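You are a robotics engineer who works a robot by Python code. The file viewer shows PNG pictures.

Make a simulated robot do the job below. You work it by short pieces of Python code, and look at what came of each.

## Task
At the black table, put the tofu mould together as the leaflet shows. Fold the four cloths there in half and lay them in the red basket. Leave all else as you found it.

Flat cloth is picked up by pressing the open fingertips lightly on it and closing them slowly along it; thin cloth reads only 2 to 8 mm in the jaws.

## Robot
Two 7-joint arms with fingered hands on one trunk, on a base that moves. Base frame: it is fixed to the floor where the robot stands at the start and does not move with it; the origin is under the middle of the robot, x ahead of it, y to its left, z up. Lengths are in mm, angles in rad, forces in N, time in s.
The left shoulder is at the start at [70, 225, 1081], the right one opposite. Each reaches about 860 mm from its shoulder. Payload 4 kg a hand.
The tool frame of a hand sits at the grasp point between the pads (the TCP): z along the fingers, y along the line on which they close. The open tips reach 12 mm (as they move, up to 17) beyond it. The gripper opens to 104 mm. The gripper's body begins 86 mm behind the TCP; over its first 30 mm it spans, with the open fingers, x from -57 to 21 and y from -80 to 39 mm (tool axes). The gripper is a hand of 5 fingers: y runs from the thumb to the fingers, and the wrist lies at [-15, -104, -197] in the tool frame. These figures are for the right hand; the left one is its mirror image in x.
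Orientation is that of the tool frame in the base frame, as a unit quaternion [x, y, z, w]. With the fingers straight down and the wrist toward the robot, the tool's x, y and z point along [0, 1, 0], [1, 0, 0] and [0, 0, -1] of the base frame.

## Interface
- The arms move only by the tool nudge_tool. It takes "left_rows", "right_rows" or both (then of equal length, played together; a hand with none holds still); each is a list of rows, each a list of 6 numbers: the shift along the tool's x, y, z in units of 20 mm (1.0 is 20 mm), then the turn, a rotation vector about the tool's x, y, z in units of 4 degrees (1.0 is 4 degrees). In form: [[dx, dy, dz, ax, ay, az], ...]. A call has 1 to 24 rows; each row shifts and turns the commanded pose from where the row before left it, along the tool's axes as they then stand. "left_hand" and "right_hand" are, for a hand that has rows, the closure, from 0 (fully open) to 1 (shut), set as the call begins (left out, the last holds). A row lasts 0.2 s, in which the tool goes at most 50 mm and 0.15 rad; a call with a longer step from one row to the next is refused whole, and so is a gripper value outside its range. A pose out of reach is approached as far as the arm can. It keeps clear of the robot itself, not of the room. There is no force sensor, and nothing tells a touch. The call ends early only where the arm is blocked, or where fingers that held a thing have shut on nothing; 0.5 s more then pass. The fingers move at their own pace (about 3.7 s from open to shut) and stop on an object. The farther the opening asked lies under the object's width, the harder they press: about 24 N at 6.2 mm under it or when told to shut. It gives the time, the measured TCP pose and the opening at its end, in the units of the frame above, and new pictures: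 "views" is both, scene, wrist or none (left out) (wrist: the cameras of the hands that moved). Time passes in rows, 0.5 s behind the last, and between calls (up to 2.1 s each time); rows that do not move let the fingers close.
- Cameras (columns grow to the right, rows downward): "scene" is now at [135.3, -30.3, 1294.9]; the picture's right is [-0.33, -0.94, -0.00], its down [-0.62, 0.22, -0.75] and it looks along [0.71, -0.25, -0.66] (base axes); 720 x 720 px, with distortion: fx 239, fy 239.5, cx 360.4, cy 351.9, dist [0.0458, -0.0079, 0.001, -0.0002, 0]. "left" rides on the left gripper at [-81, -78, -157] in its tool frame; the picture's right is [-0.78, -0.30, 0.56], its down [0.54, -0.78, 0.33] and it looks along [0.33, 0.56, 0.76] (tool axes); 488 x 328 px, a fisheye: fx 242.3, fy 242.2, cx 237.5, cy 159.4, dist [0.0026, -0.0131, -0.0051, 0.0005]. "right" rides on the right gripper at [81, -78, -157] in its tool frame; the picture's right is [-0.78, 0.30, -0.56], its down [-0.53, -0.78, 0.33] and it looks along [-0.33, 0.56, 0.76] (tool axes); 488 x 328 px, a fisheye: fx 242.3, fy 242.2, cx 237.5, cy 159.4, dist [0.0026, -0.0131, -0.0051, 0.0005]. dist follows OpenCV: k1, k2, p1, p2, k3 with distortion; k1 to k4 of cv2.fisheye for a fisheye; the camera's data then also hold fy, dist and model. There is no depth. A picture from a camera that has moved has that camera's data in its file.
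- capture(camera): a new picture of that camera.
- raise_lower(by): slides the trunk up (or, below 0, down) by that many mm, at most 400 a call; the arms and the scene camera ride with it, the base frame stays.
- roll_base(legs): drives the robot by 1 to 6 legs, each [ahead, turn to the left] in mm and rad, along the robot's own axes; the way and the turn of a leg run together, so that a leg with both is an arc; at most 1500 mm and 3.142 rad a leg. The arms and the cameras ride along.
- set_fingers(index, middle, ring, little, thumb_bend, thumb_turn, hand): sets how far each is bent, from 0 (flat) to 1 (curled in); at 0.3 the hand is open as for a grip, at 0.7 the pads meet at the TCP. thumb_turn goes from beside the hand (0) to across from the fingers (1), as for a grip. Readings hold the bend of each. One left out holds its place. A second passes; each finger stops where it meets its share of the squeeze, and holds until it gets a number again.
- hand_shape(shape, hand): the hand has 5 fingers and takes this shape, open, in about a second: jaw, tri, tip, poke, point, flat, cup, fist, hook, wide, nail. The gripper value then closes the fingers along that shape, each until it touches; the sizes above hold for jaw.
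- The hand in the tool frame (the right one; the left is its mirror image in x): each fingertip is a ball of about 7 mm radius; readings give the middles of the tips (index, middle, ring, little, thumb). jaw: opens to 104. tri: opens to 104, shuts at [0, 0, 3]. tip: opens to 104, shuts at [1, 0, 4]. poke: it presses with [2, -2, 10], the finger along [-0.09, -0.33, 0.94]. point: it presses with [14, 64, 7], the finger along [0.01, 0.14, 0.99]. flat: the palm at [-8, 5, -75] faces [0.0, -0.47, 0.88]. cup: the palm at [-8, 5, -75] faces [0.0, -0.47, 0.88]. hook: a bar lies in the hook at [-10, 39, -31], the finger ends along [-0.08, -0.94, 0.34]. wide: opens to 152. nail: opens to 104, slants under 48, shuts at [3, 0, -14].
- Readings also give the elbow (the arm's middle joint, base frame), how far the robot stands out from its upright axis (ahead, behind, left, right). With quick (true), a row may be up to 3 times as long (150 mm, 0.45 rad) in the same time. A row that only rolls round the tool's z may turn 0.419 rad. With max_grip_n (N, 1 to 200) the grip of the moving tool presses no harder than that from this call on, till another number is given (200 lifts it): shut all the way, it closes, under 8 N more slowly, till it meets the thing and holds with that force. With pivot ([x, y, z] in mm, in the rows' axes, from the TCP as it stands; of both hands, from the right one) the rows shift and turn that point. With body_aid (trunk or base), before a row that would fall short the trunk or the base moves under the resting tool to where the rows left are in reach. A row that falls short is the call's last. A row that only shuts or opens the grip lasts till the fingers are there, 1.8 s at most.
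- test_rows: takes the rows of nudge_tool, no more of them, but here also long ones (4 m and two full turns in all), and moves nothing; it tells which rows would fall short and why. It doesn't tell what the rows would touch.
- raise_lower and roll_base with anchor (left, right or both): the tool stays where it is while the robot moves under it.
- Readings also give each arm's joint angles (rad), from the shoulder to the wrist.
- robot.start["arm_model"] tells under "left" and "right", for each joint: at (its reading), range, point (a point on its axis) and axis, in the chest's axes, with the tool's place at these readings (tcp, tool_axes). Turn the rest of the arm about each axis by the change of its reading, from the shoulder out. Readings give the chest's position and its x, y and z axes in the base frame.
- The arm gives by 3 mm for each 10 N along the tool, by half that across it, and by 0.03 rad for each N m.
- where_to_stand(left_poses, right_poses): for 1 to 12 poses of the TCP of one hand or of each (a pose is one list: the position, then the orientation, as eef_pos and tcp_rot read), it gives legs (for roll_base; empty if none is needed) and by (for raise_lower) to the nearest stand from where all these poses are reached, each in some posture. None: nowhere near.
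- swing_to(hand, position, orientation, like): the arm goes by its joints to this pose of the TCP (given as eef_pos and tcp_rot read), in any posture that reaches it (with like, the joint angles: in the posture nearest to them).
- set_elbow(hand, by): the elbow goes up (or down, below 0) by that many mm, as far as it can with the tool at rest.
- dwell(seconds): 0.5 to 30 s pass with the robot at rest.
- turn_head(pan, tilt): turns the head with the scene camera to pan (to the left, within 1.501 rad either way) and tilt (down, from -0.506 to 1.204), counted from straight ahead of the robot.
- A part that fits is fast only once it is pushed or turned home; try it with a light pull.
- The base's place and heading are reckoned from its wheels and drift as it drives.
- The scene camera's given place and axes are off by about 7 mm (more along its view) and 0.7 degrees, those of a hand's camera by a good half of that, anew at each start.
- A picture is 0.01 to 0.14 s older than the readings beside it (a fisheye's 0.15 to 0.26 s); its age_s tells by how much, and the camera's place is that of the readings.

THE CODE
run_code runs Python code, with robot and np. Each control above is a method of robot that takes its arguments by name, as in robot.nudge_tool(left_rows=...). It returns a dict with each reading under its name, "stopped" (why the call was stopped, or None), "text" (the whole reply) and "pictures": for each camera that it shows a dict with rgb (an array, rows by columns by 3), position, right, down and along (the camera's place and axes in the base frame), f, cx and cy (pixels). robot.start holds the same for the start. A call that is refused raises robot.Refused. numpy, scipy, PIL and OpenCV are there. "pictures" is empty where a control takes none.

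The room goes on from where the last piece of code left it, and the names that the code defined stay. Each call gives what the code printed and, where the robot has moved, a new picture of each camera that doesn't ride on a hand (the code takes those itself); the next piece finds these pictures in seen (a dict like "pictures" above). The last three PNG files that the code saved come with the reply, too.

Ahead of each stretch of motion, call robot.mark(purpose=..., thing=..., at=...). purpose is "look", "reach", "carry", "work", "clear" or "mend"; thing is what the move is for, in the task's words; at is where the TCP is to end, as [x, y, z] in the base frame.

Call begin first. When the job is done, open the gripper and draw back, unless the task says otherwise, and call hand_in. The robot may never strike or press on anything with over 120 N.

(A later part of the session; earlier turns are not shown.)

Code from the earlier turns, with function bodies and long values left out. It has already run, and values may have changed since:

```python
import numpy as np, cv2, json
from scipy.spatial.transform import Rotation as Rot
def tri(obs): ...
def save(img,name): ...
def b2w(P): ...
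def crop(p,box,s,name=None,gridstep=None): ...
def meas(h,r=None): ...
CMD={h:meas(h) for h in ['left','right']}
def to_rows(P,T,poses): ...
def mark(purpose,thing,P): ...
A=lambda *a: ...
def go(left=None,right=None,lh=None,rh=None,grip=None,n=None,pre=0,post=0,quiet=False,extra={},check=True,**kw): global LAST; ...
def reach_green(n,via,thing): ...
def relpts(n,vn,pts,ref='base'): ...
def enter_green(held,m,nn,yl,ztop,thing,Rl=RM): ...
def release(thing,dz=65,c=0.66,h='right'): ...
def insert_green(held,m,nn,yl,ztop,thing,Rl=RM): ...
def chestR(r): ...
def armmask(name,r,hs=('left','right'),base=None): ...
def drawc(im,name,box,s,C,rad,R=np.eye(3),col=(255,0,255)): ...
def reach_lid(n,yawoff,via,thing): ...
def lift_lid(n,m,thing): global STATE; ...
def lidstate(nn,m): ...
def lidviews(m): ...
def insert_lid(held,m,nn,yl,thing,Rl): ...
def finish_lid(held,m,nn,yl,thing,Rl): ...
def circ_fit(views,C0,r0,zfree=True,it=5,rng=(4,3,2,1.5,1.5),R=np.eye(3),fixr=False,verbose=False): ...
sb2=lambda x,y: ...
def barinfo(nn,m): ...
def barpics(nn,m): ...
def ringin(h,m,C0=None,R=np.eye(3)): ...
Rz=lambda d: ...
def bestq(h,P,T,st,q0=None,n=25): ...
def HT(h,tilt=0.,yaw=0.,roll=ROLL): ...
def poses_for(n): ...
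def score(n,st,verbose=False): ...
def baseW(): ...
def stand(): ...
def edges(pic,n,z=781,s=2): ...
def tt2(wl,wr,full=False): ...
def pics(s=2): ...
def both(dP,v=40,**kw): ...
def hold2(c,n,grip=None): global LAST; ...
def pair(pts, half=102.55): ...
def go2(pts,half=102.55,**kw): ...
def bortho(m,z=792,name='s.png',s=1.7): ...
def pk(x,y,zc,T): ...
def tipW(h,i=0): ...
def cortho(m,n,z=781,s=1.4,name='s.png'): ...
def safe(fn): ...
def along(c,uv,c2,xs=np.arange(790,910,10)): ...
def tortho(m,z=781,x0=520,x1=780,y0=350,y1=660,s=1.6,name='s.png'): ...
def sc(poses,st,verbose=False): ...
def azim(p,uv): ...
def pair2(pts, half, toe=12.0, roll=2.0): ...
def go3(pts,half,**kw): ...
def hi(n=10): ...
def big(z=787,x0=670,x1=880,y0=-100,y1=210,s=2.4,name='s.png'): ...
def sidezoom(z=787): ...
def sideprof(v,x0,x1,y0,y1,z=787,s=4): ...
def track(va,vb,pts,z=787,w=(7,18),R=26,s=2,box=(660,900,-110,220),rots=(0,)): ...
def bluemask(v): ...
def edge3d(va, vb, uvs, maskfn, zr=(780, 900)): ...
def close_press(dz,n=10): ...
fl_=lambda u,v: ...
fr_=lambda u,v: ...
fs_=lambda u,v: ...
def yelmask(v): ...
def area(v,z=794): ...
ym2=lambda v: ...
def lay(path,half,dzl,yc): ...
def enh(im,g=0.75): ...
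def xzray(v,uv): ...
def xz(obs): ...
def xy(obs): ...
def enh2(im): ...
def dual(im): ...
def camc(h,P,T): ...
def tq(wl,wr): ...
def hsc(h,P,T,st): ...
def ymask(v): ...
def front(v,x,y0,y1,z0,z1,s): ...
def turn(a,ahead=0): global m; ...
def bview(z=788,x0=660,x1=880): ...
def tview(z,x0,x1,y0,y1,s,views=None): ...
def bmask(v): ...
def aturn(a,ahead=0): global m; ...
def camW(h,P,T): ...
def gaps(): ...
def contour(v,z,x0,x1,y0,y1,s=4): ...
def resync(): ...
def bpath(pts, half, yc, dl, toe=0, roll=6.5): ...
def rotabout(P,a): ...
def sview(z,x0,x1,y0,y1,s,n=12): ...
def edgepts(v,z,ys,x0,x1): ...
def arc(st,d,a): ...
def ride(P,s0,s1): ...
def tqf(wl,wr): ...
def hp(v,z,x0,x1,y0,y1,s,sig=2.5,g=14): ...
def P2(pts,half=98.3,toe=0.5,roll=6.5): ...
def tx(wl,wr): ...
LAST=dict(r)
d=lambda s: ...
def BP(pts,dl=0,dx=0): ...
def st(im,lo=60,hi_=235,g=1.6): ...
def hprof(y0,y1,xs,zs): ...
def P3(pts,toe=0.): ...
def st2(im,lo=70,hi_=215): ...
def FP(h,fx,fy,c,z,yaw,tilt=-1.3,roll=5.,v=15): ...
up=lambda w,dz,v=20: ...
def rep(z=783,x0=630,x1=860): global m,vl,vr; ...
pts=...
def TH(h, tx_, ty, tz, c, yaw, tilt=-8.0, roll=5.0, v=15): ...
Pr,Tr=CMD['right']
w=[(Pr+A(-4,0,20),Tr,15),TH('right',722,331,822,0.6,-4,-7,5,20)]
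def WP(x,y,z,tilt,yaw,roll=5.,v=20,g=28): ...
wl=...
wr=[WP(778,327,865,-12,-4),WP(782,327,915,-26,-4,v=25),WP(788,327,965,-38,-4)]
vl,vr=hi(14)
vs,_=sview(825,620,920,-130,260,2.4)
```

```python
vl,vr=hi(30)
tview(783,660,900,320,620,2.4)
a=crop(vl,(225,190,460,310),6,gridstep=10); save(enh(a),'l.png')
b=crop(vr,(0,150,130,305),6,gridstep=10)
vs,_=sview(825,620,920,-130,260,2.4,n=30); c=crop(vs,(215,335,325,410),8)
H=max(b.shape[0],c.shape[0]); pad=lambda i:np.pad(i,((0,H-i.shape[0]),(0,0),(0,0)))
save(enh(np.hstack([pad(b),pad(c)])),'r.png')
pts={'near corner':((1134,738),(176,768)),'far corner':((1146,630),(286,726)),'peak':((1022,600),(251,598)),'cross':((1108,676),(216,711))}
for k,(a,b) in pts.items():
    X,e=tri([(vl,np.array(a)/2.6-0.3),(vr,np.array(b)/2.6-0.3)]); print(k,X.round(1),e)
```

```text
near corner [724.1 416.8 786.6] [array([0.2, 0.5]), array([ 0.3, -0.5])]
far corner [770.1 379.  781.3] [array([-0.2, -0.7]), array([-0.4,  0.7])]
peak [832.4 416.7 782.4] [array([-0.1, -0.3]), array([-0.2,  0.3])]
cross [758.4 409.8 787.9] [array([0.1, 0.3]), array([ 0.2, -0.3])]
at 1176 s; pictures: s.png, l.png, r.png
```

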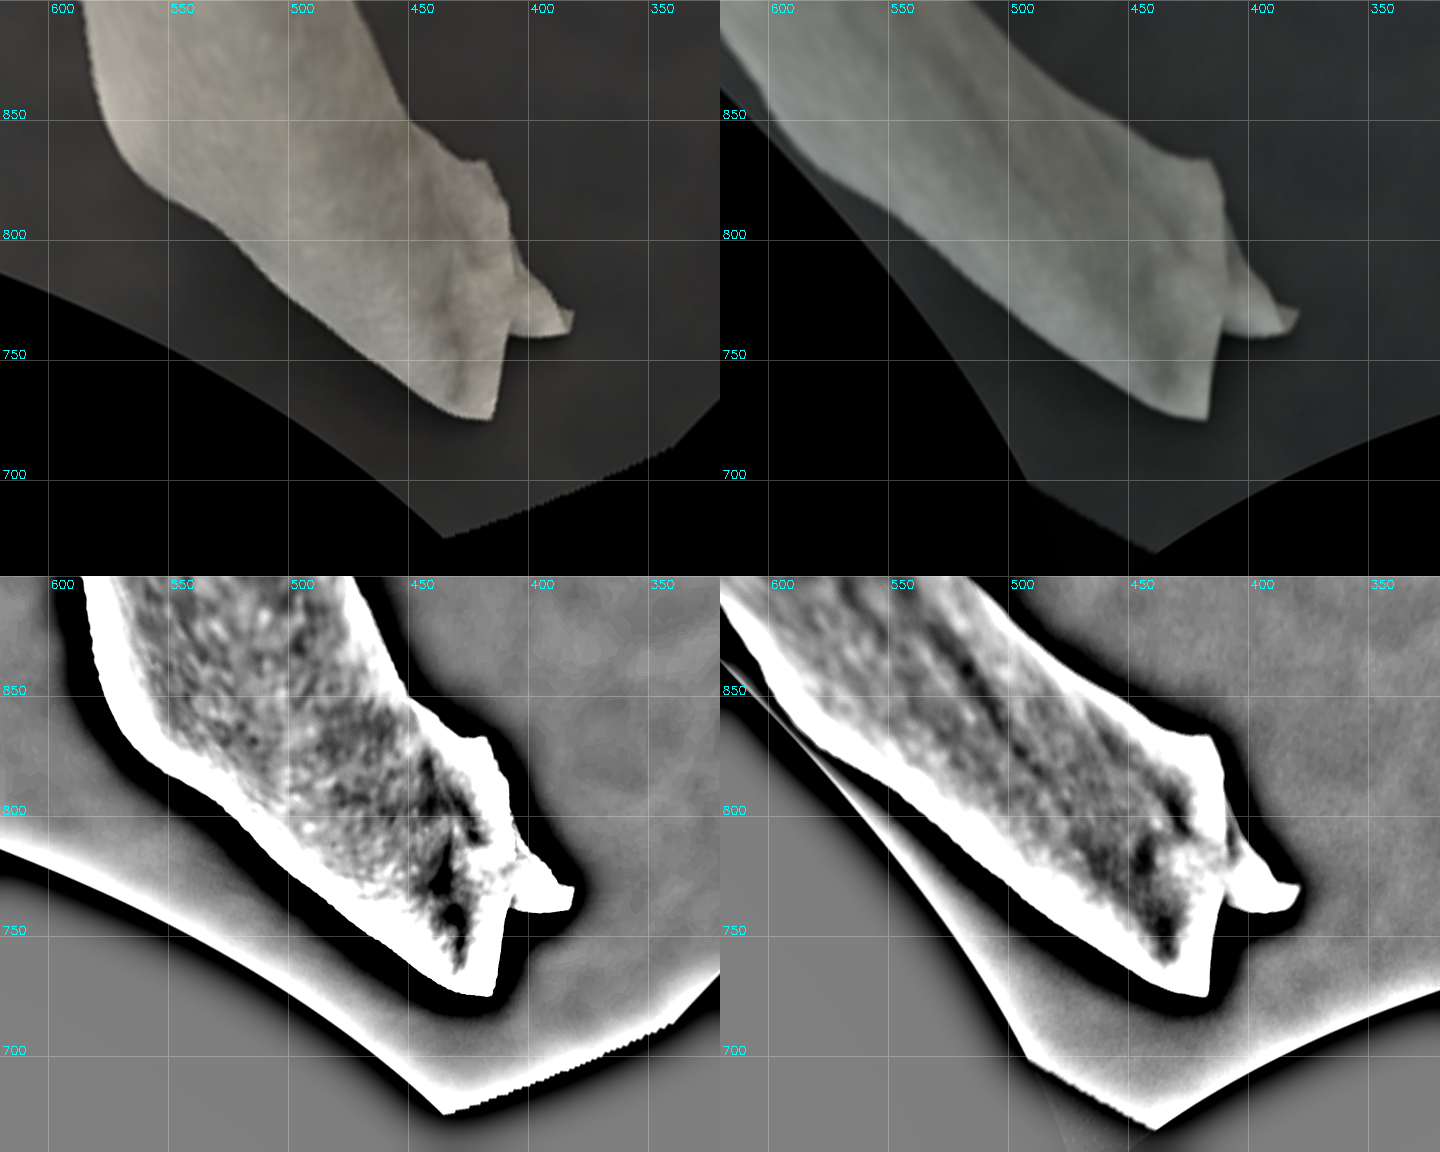

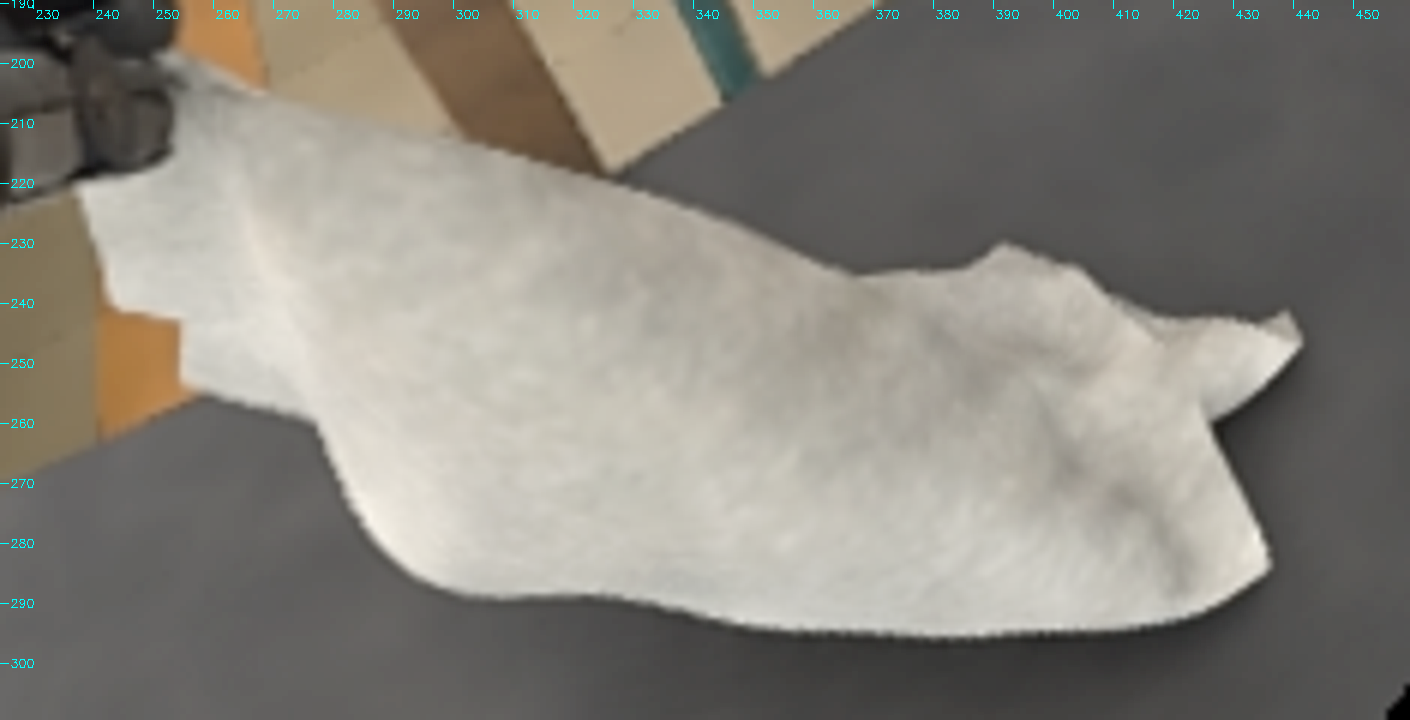

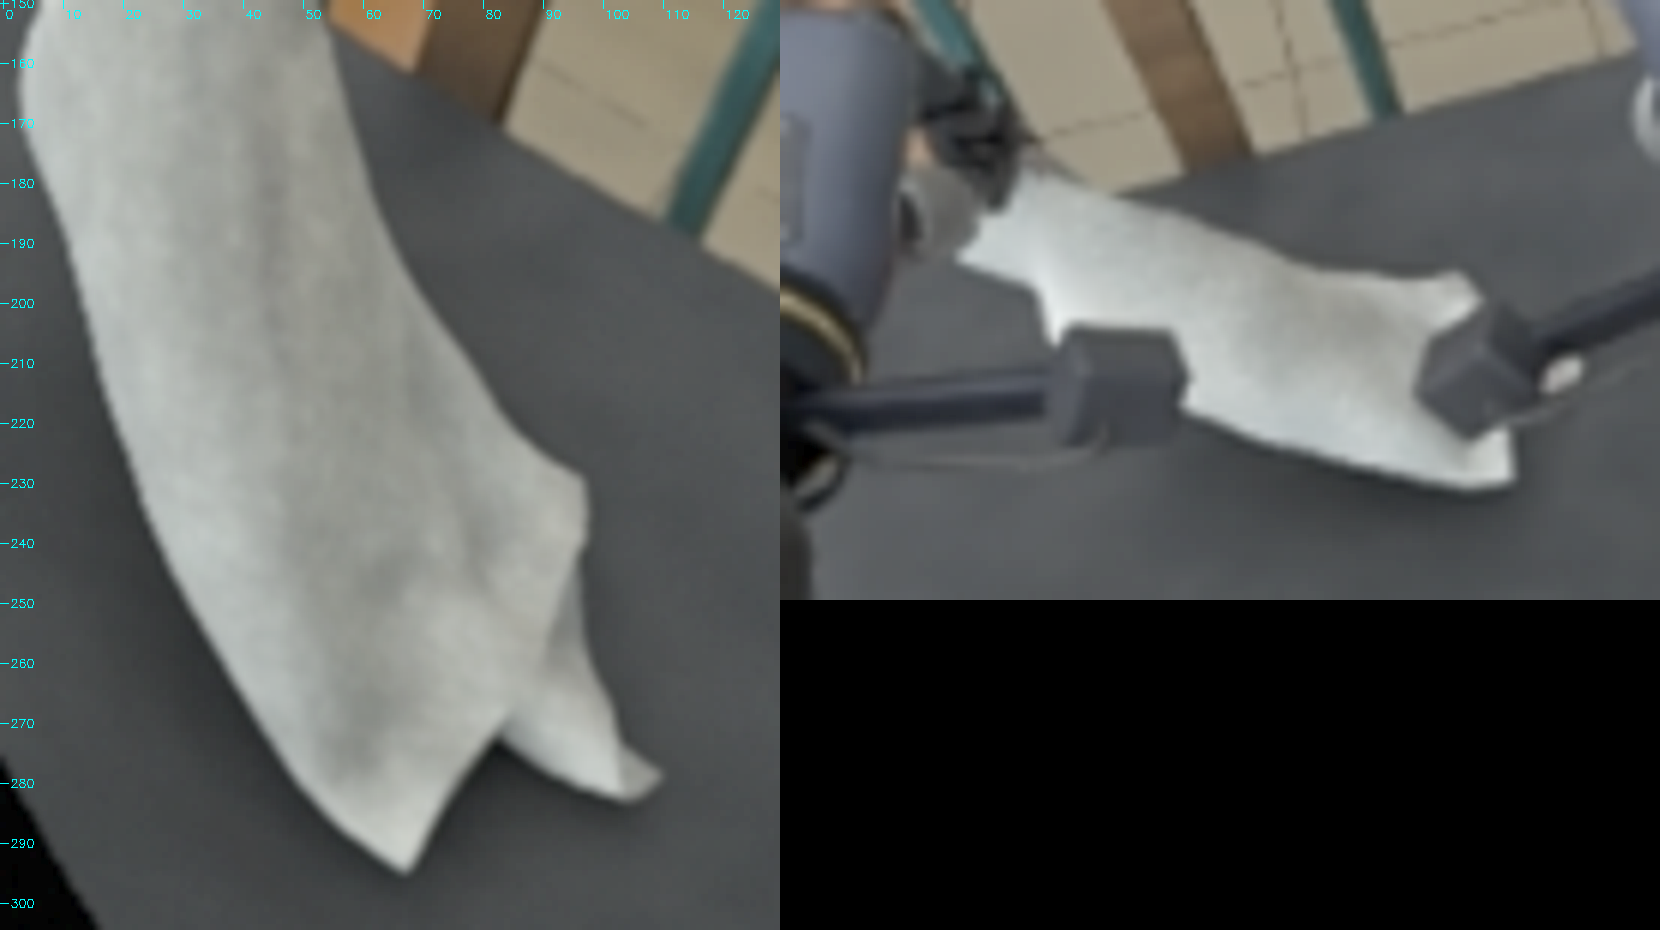

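```python
wl=[(A(810,578,940),HT('left',-30,-4,5),25),(A(826,611,898),HT('left',-18,-2,5),20)]
wr=[(A(785,345,925),HT('right',-26,-3,5),30),(A(815,415,860),HT('right',-12,-2,5),30)]
print(tx(wl,wr),camW('left',*wl[-1][:2]),camW('right',*wr[-1][:2]))
mark('mend','white cloth',A(822,437,795))
safe(lambda: go(left=wl,right=wr,rh=0.62,quiet=True)); gaps()
print(b2w(LAST['right_elbow']))
m=pics(); vl,vr=hi(14)
save(enh(crop(vl,(0,0,488,328),2.6)),'l.png'); save(enh(crop(vr,(0,0,488,328),2.6)),'r.png')
tview(783,680,920,350,650,2.4)
```

```text
exact N=6 every row is in reach [ 699.   548.4 1029.4] [ 707.1  485.8 1003.7]
left gap idx 12.0 mid 10.2 open 0.0 [[-7.8, 3.0, 3.6], [9.2, 1.2, 2.6], [-0.9, -9.0, 3.7]]
right gap idx 54.7 mid 54.2 open 39.7 [[8.0, 27.7, 4.3], [-8.7, 27.2, 4.0], [-0.1, -27.0, 2.8]]
[ 457.   170.5 1094. ]
at 1178 s; pictures: scene, l.png, r.png, s.png
```

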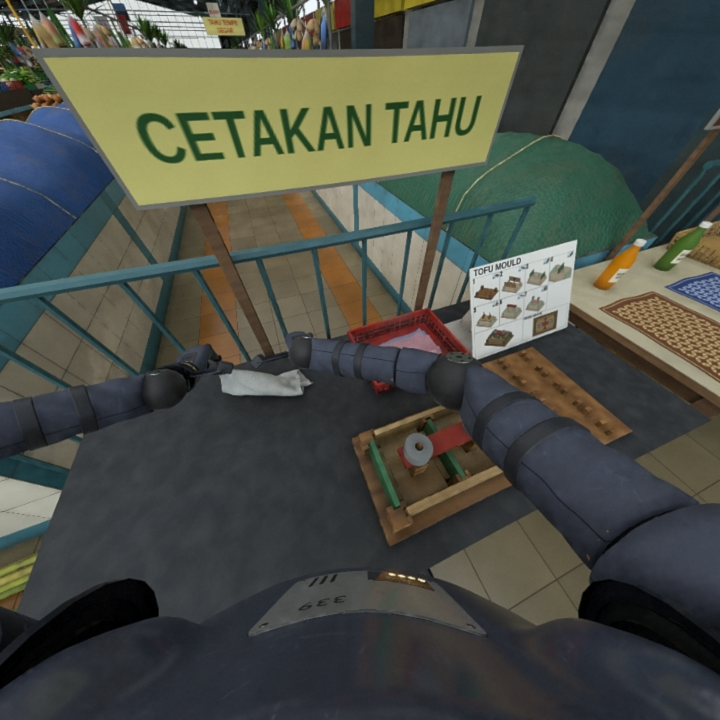

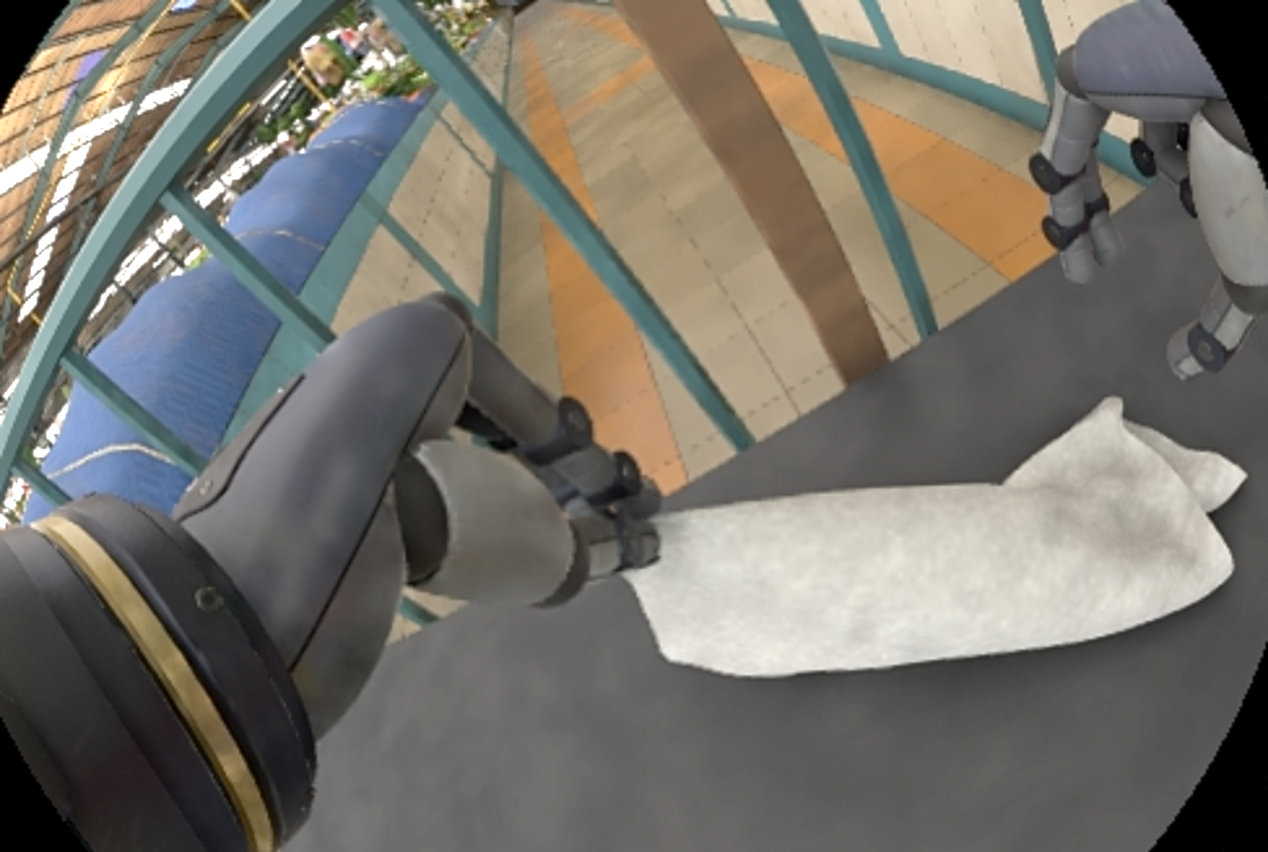

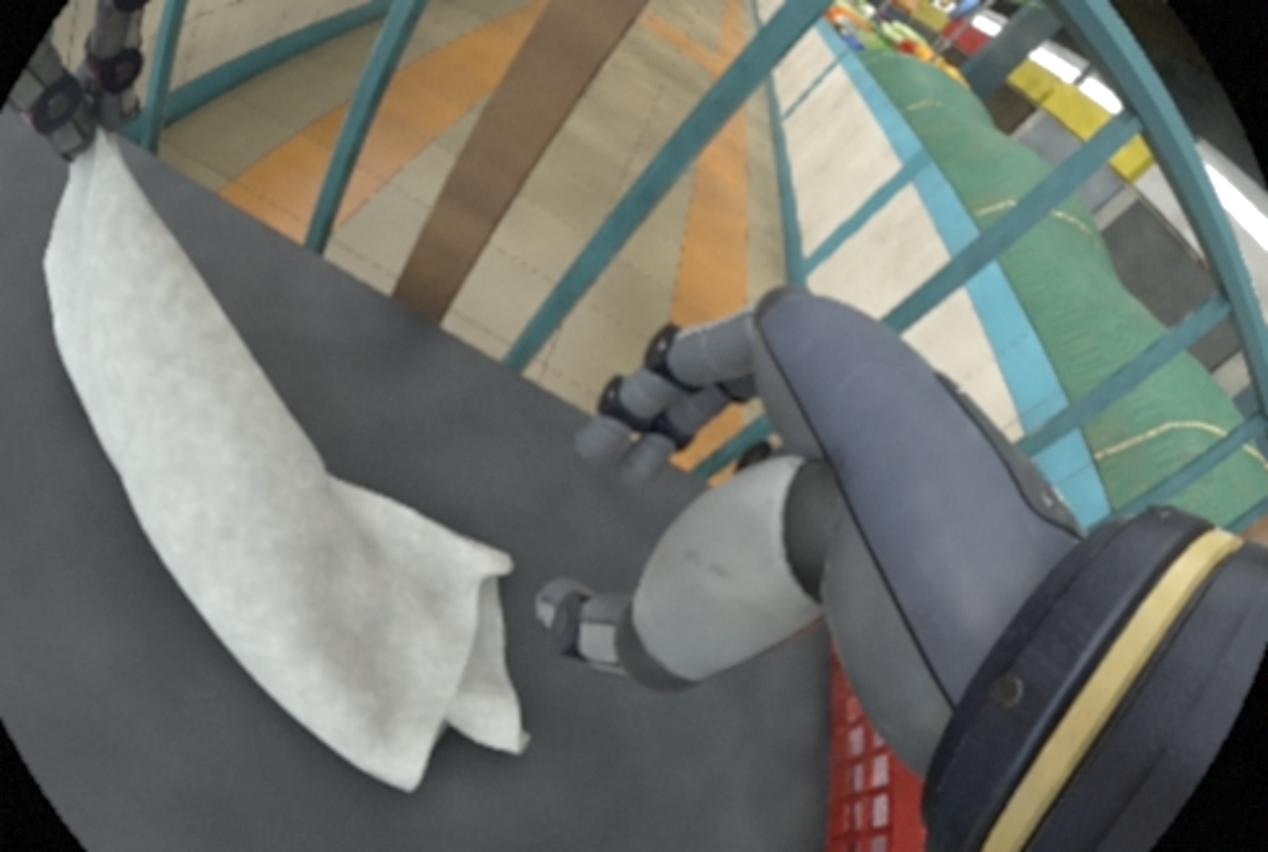

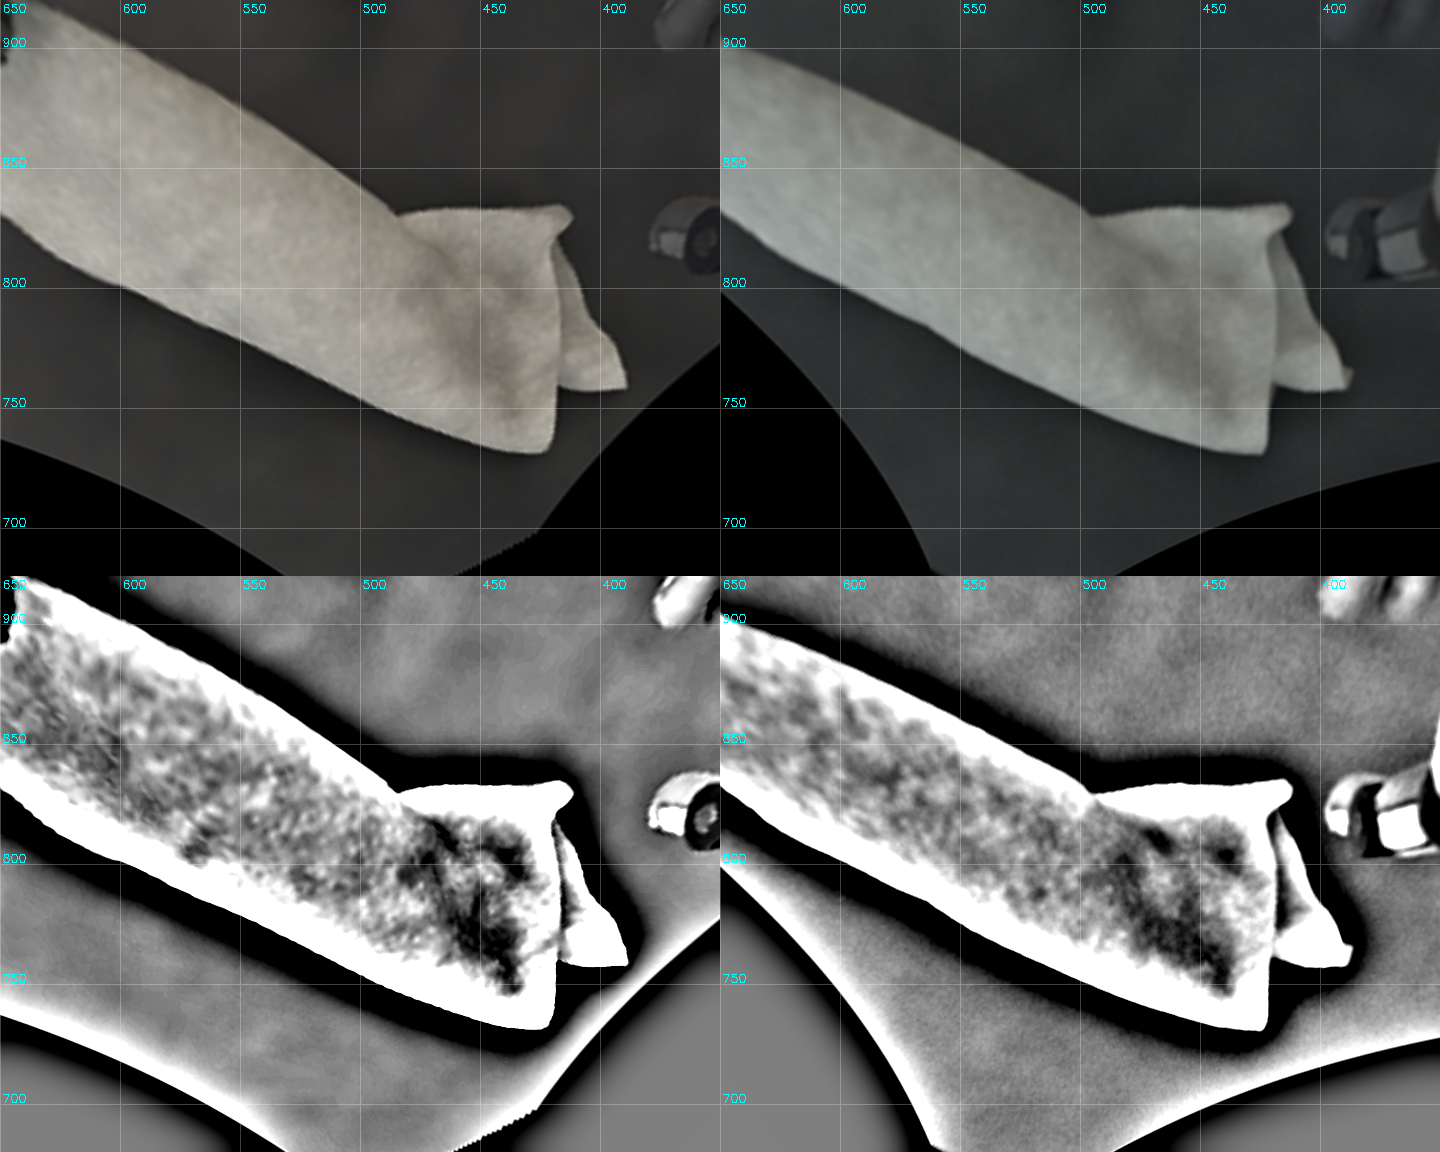

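```python
a0=TH('right',797,438,788.3,0.6,0,-2.5,5); a1=TH('right',775,438,788.3,0.6,0,-2.5,5)
print(a0[0]); print(tq(None,[up(a0,25),a0,a1]) if False else '')
mark('mend','white cloth',a1[0])
safe(lambda: go(right=[up(a0,22,22),up(a0,0,9)],rh=0.6,quiet=True))
print([tipW('right',i).round(1).tolist() for i in (0,1,4)])
safe(lambda: go(right=[up(a1,0,6)],n=4,quiet=True))
def rep2(x0,x1,y0,y1,z=783,s=2.4):
    global m,vl,vr
    for h in ('left','right'): print(h,meas(h)[0].round(1),[tipW(h,i).round(1).tolist() for i in (0,1,4)])
    m=pics(); vl,vr=hi(14)
    save(enh(crop(vl,(170,20,488,320),3.4),0.9),'l.png'); save(enh(crop(vr,(0,10,300,320),3.4),0.8),'r.png')
    tview(z,x0,x1,y0,y1,s)
rep2(680,920,350,650)
```

```text
[826.6 437.7 791.5]

!! not moved: right hand would fall short: row 3, 4, 5, 6 (row 3: the arm would meet the robot's body; short by 9.0 mm and 0.035 rad; the last pose is in reach with the trunk moved by -150.0 mm; with body_aid the robot looks for a place from which the rows are in reach)
[[841.8, 421.6, 863.3], [841.0, 405.0, 862.1], [787.8, 415.2, 853.0]]
left [823.8 612.2 897.7] [[827.3, 604.0, 895.9], [826.3, 621.0, 894.8], [816.4, 611.2, 891.5]]
right [804.1 435.8 795.7] [[832.0, 444.1, 793.5], [831.5, 427.5, 792.3], [775.8, 436.8, 791.3]]
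at 1181 s; pictures: scene, l.png, r.png, s.png
```

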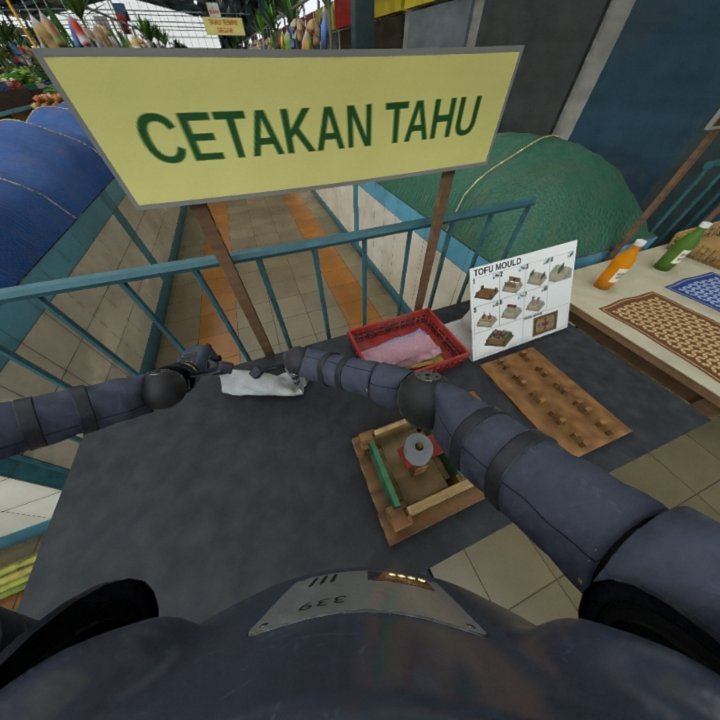

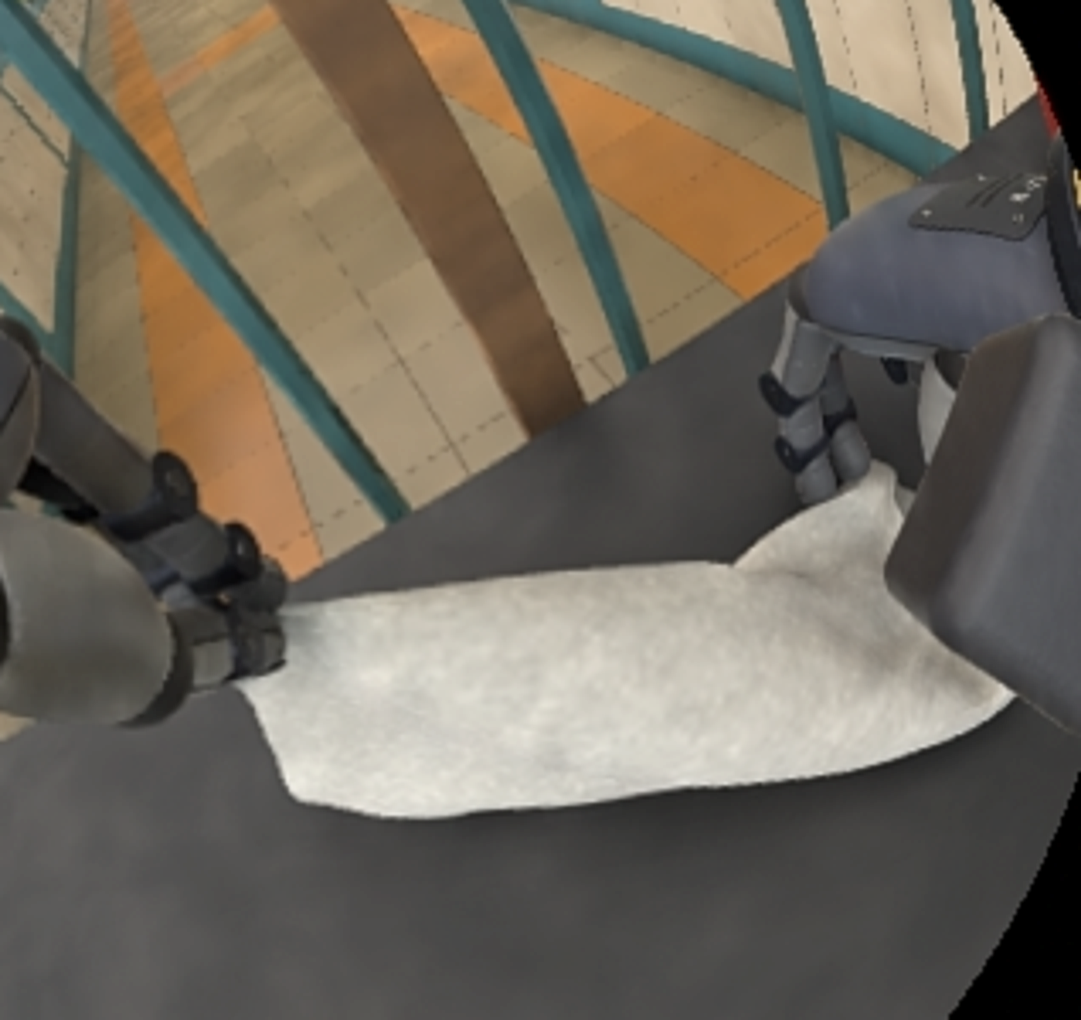

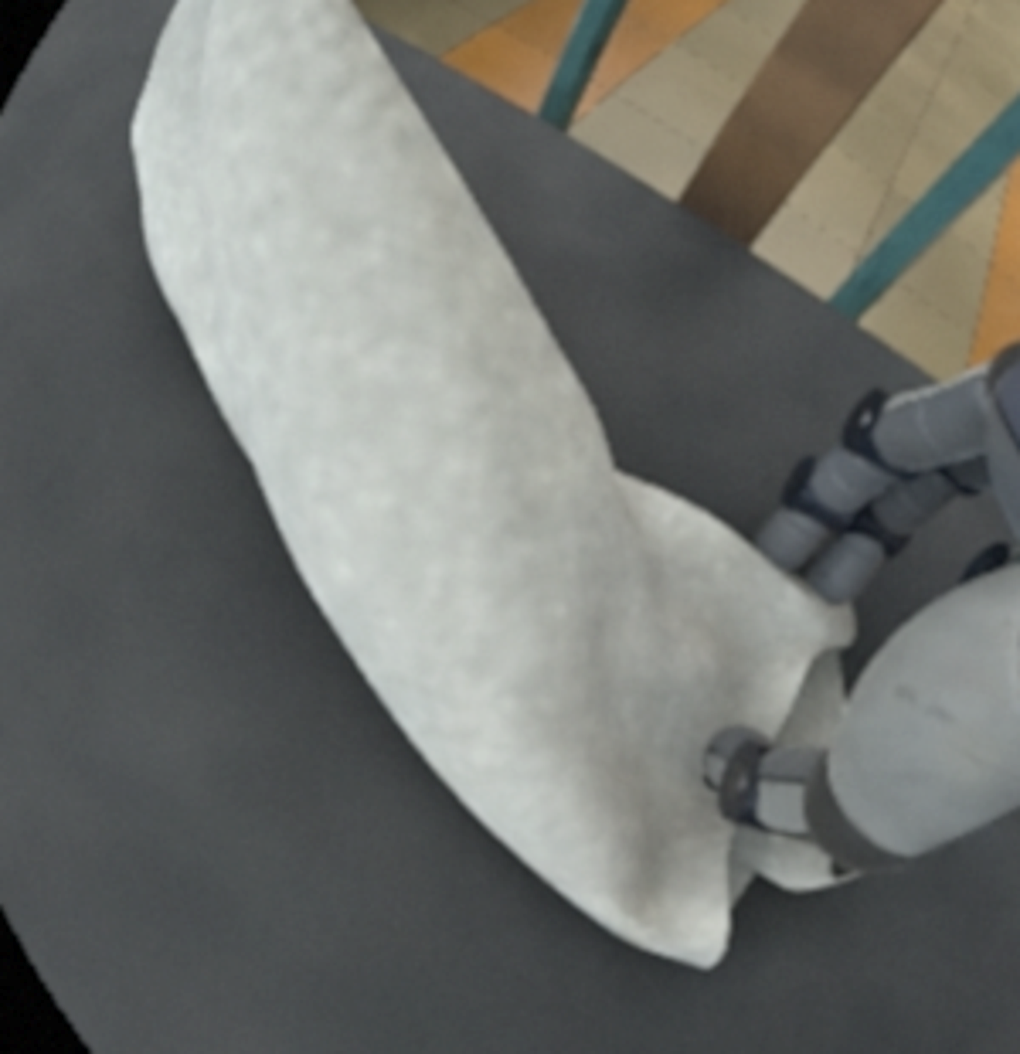

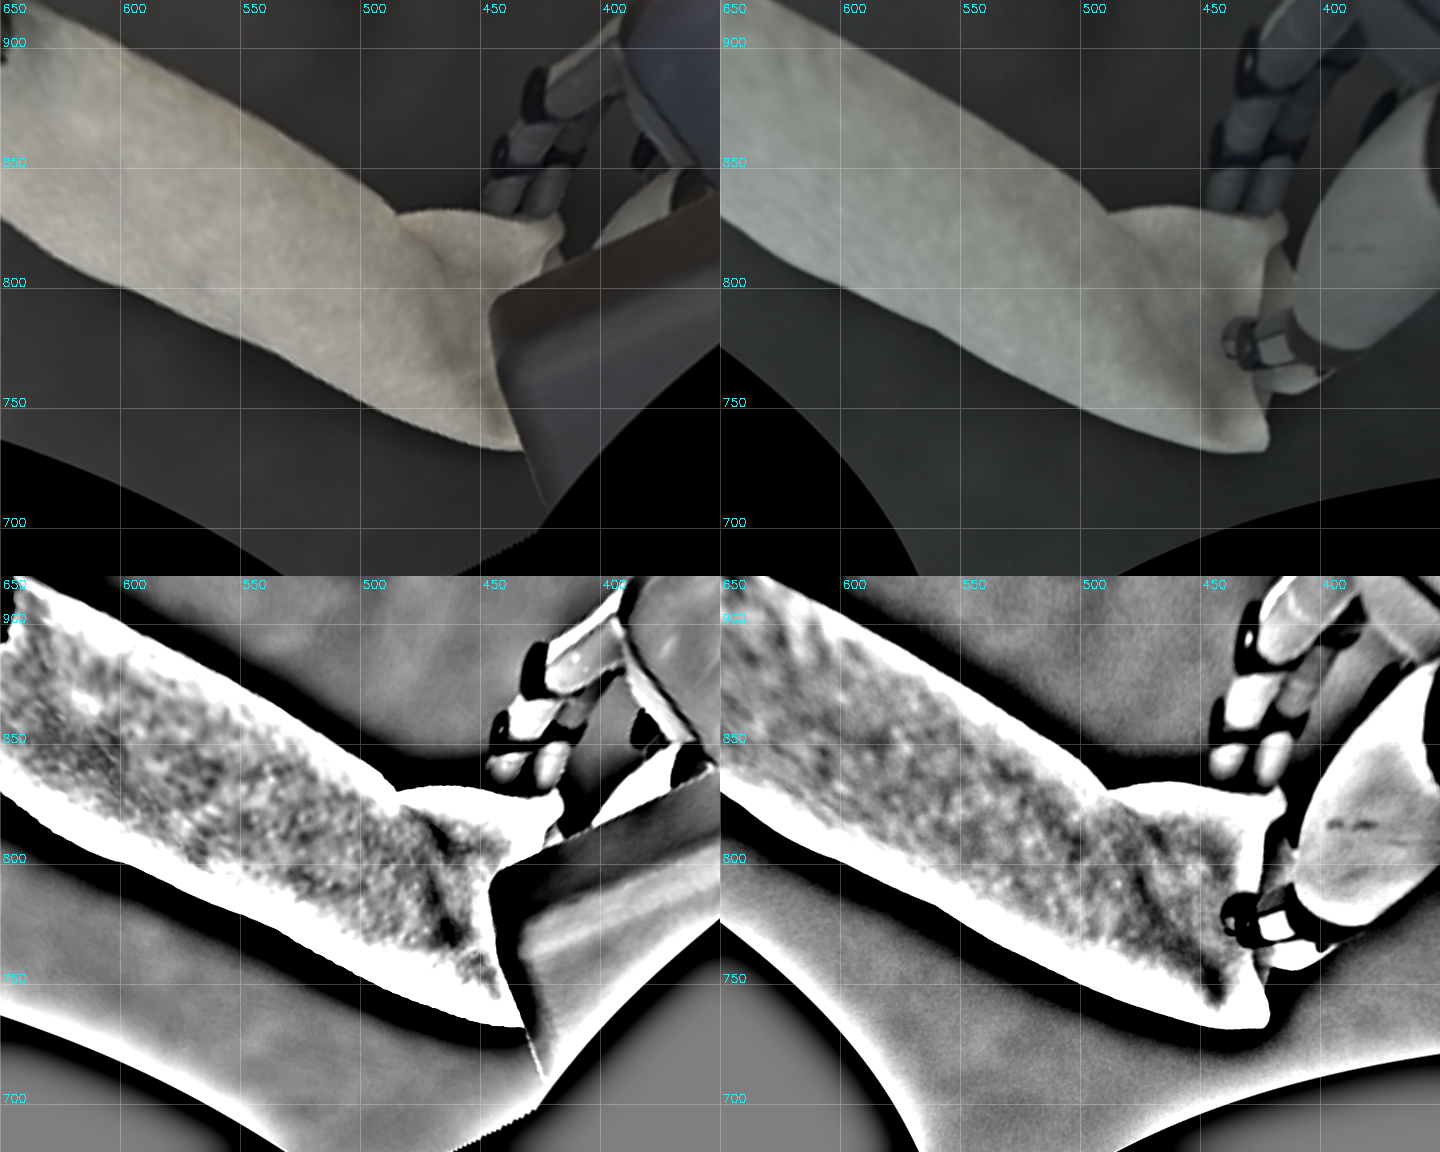

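```python
print(LAST['text'][:900]); print(LAST['stopped'])
print(b2w(LAST['right_elbow']),np.round(LAST['right_joint angles'],2))
Pr,Tr=meas('right'); Pl,Tl=meas('left')
print('cam',camW('right',Pr,Tr),camW('left',Pl,Tl),'wrist',Pr+Tr@A(-15,-104,-197), np.degrees(Rot.from_matrix(Tr.T@CMD['right'][1]).as_rotvec()))
vs,_=sview(825,620,920,-130,260,2.4,n=20); save(enh(crop(vs,(150,310,560,530),3.2)),'s.png')
vl,vr=hi(30); save(enh(crop(vr,(160,130,280,310),6,gridstep=10)),'r.png'); save(enh(crop(vl,(370,120,470,220),9,gridstep=10)),'l.png')
```

```text
time_s: 1181.3
left_eef_pos: [978.6, -17.5, 897.7]
left_tcp_rot: [0.604, 0.78, 0.099, 0.131]
left_opening: 0.0
left_shape: tri
left_bend: [0.69, 0.72, 1.0, 1.0, 0.7, 1.0]
left_fingertips: [[-7.8, 3.0, 3.6], [9.2, 1.2, 2.6], [25.0, -3.7, -66.4], [36.6, -6.0, -71.7], [-0.9, -9.0, 3.7]]
left_joint angles: [1.288, 1.319, -1.854, 1.979, 0.099, -0.86, 1.812]
left_elbow: [616.0, 158.0, 1198.0]
right_eef_pos: [1012.0, -191.8, 795.7]
right_tcp_rot: [0.592, 0.805, 0.045, -0.02]
right_opening: 38.3
right_shape: tri
right_bend: [0.55, 0.55, 0.95, 0.96, 0.56, 1.0]
right_fingertips: [[8.0, 27.7, 4.3], [-8.7, 27.2, 4.0], [-25.0, -6.1, -54.9], [-36.4, -7.8, -60.7], [0.7, -28.5, 3.1]]
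right_joint angles: [1.051, -0.319, -1.587, 0.689, 0.585, -0.761, 1.021]
right_elbow: [737.0, -495.0, 1079.0]
right joints allow a turn about the tool's z of: [0.0, -0.349]
trunk travel left (down, up): [-727.0, 213.0]
robo
None
[ 451.7  227.6 1079. ] [ 1.1 -0.3 -1.6  0.7  0.6 -0.8  1. ]
cam [718.2 503.1 955.1] [ 696.4  549.7 1028.7] wrist [690.7 404.  985.4] [0.3 0.1 0. ]
at 1181 s; pictures: s.png, r.png, l.png
```

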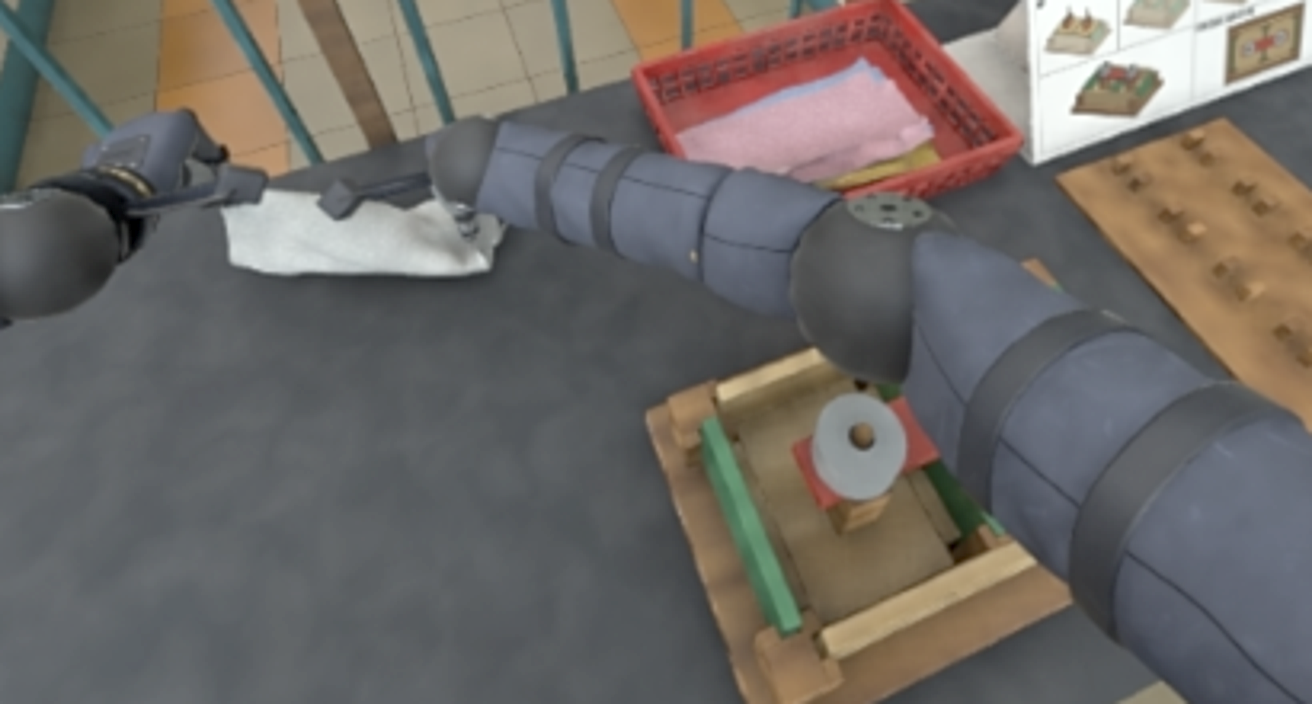

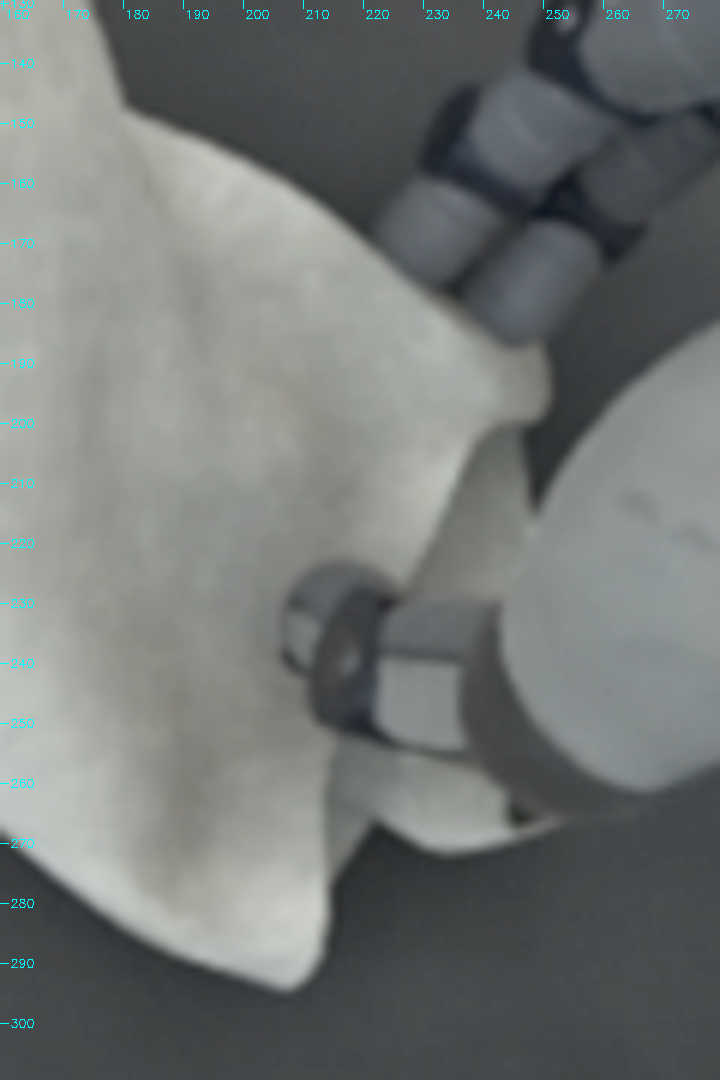

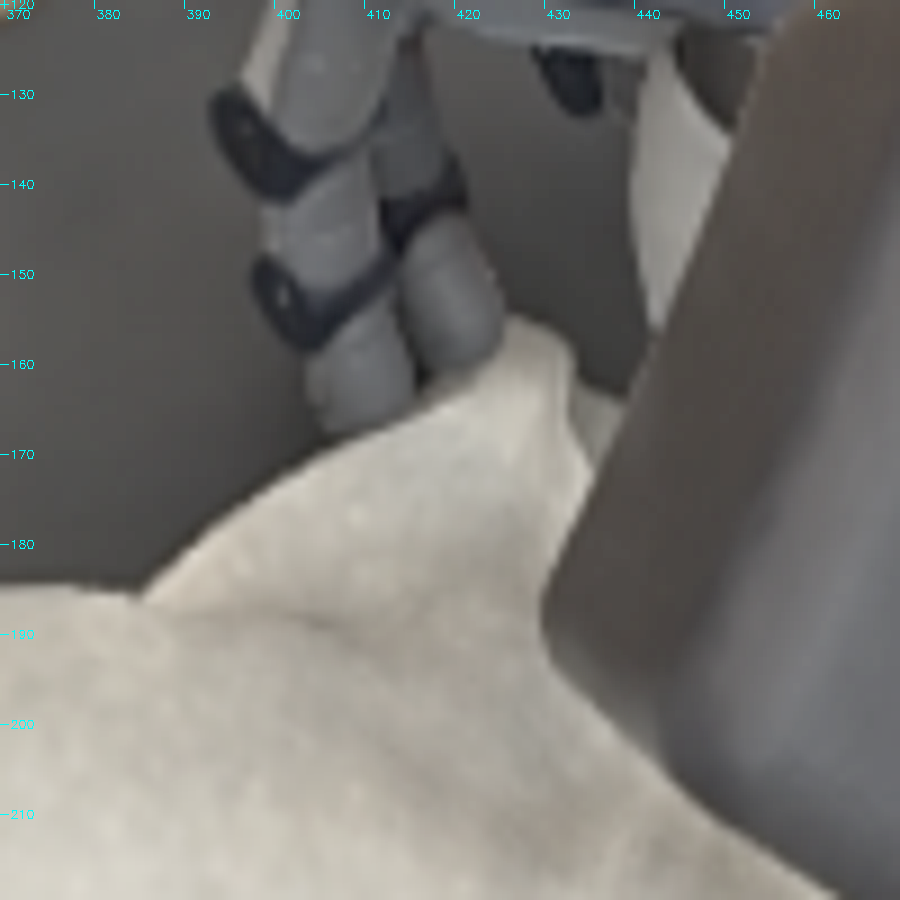

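```python
resync(); Pr,Tr=CMD['right']
w=[(A(803.5,436,792.5),Tr,5)]
print(robot.test_rows(right_rows=to_rows(*CMD['right'],[w[0][:2]]))['text'][:200])
mark('reach','white cloth',w[0][0])
safe(lambda: go(right=w,rh=1.0,n=9,quiet=True)); gaps()
rep2(680,920,350,650)
```

```text
every row is in reach
right fingertips at the last pose, as now bent (base frame): [[1034.0, -176.0, 791.0], [1039.0, -192.0, 790.0], [1010.0, -223.0, 845.0], [1013.0, -235.0, 850.0], [984.0, -200.0, 
left gap idx 12.0 mid 10.2 open 0.0 [[-7.8, 3.0, 3.6], [9.2, 1.2, 2.6], [-0.9, -9.0, 3.7]]
right gap idx -0.6 mid 0.0 open 0.0 [[9.0, 1.2, 3.7], [-8.9, 1.8, 3.7], [0.9, 1.8, 1.1]]
left [823.8 612.2 897.6] [[827.3, 604.0, 895.8], [826.3, 621.0, 894.7], [816.4, 611.2, 891.4]]
right [803.3 436.6 792.7] [[804.7, 445.9, 789.9], [805.3, 428.0, 788.3], [805.2, 437.6, 791.8]]
at 1185 s; pictures: scene, l.png, r.png, s.png
```

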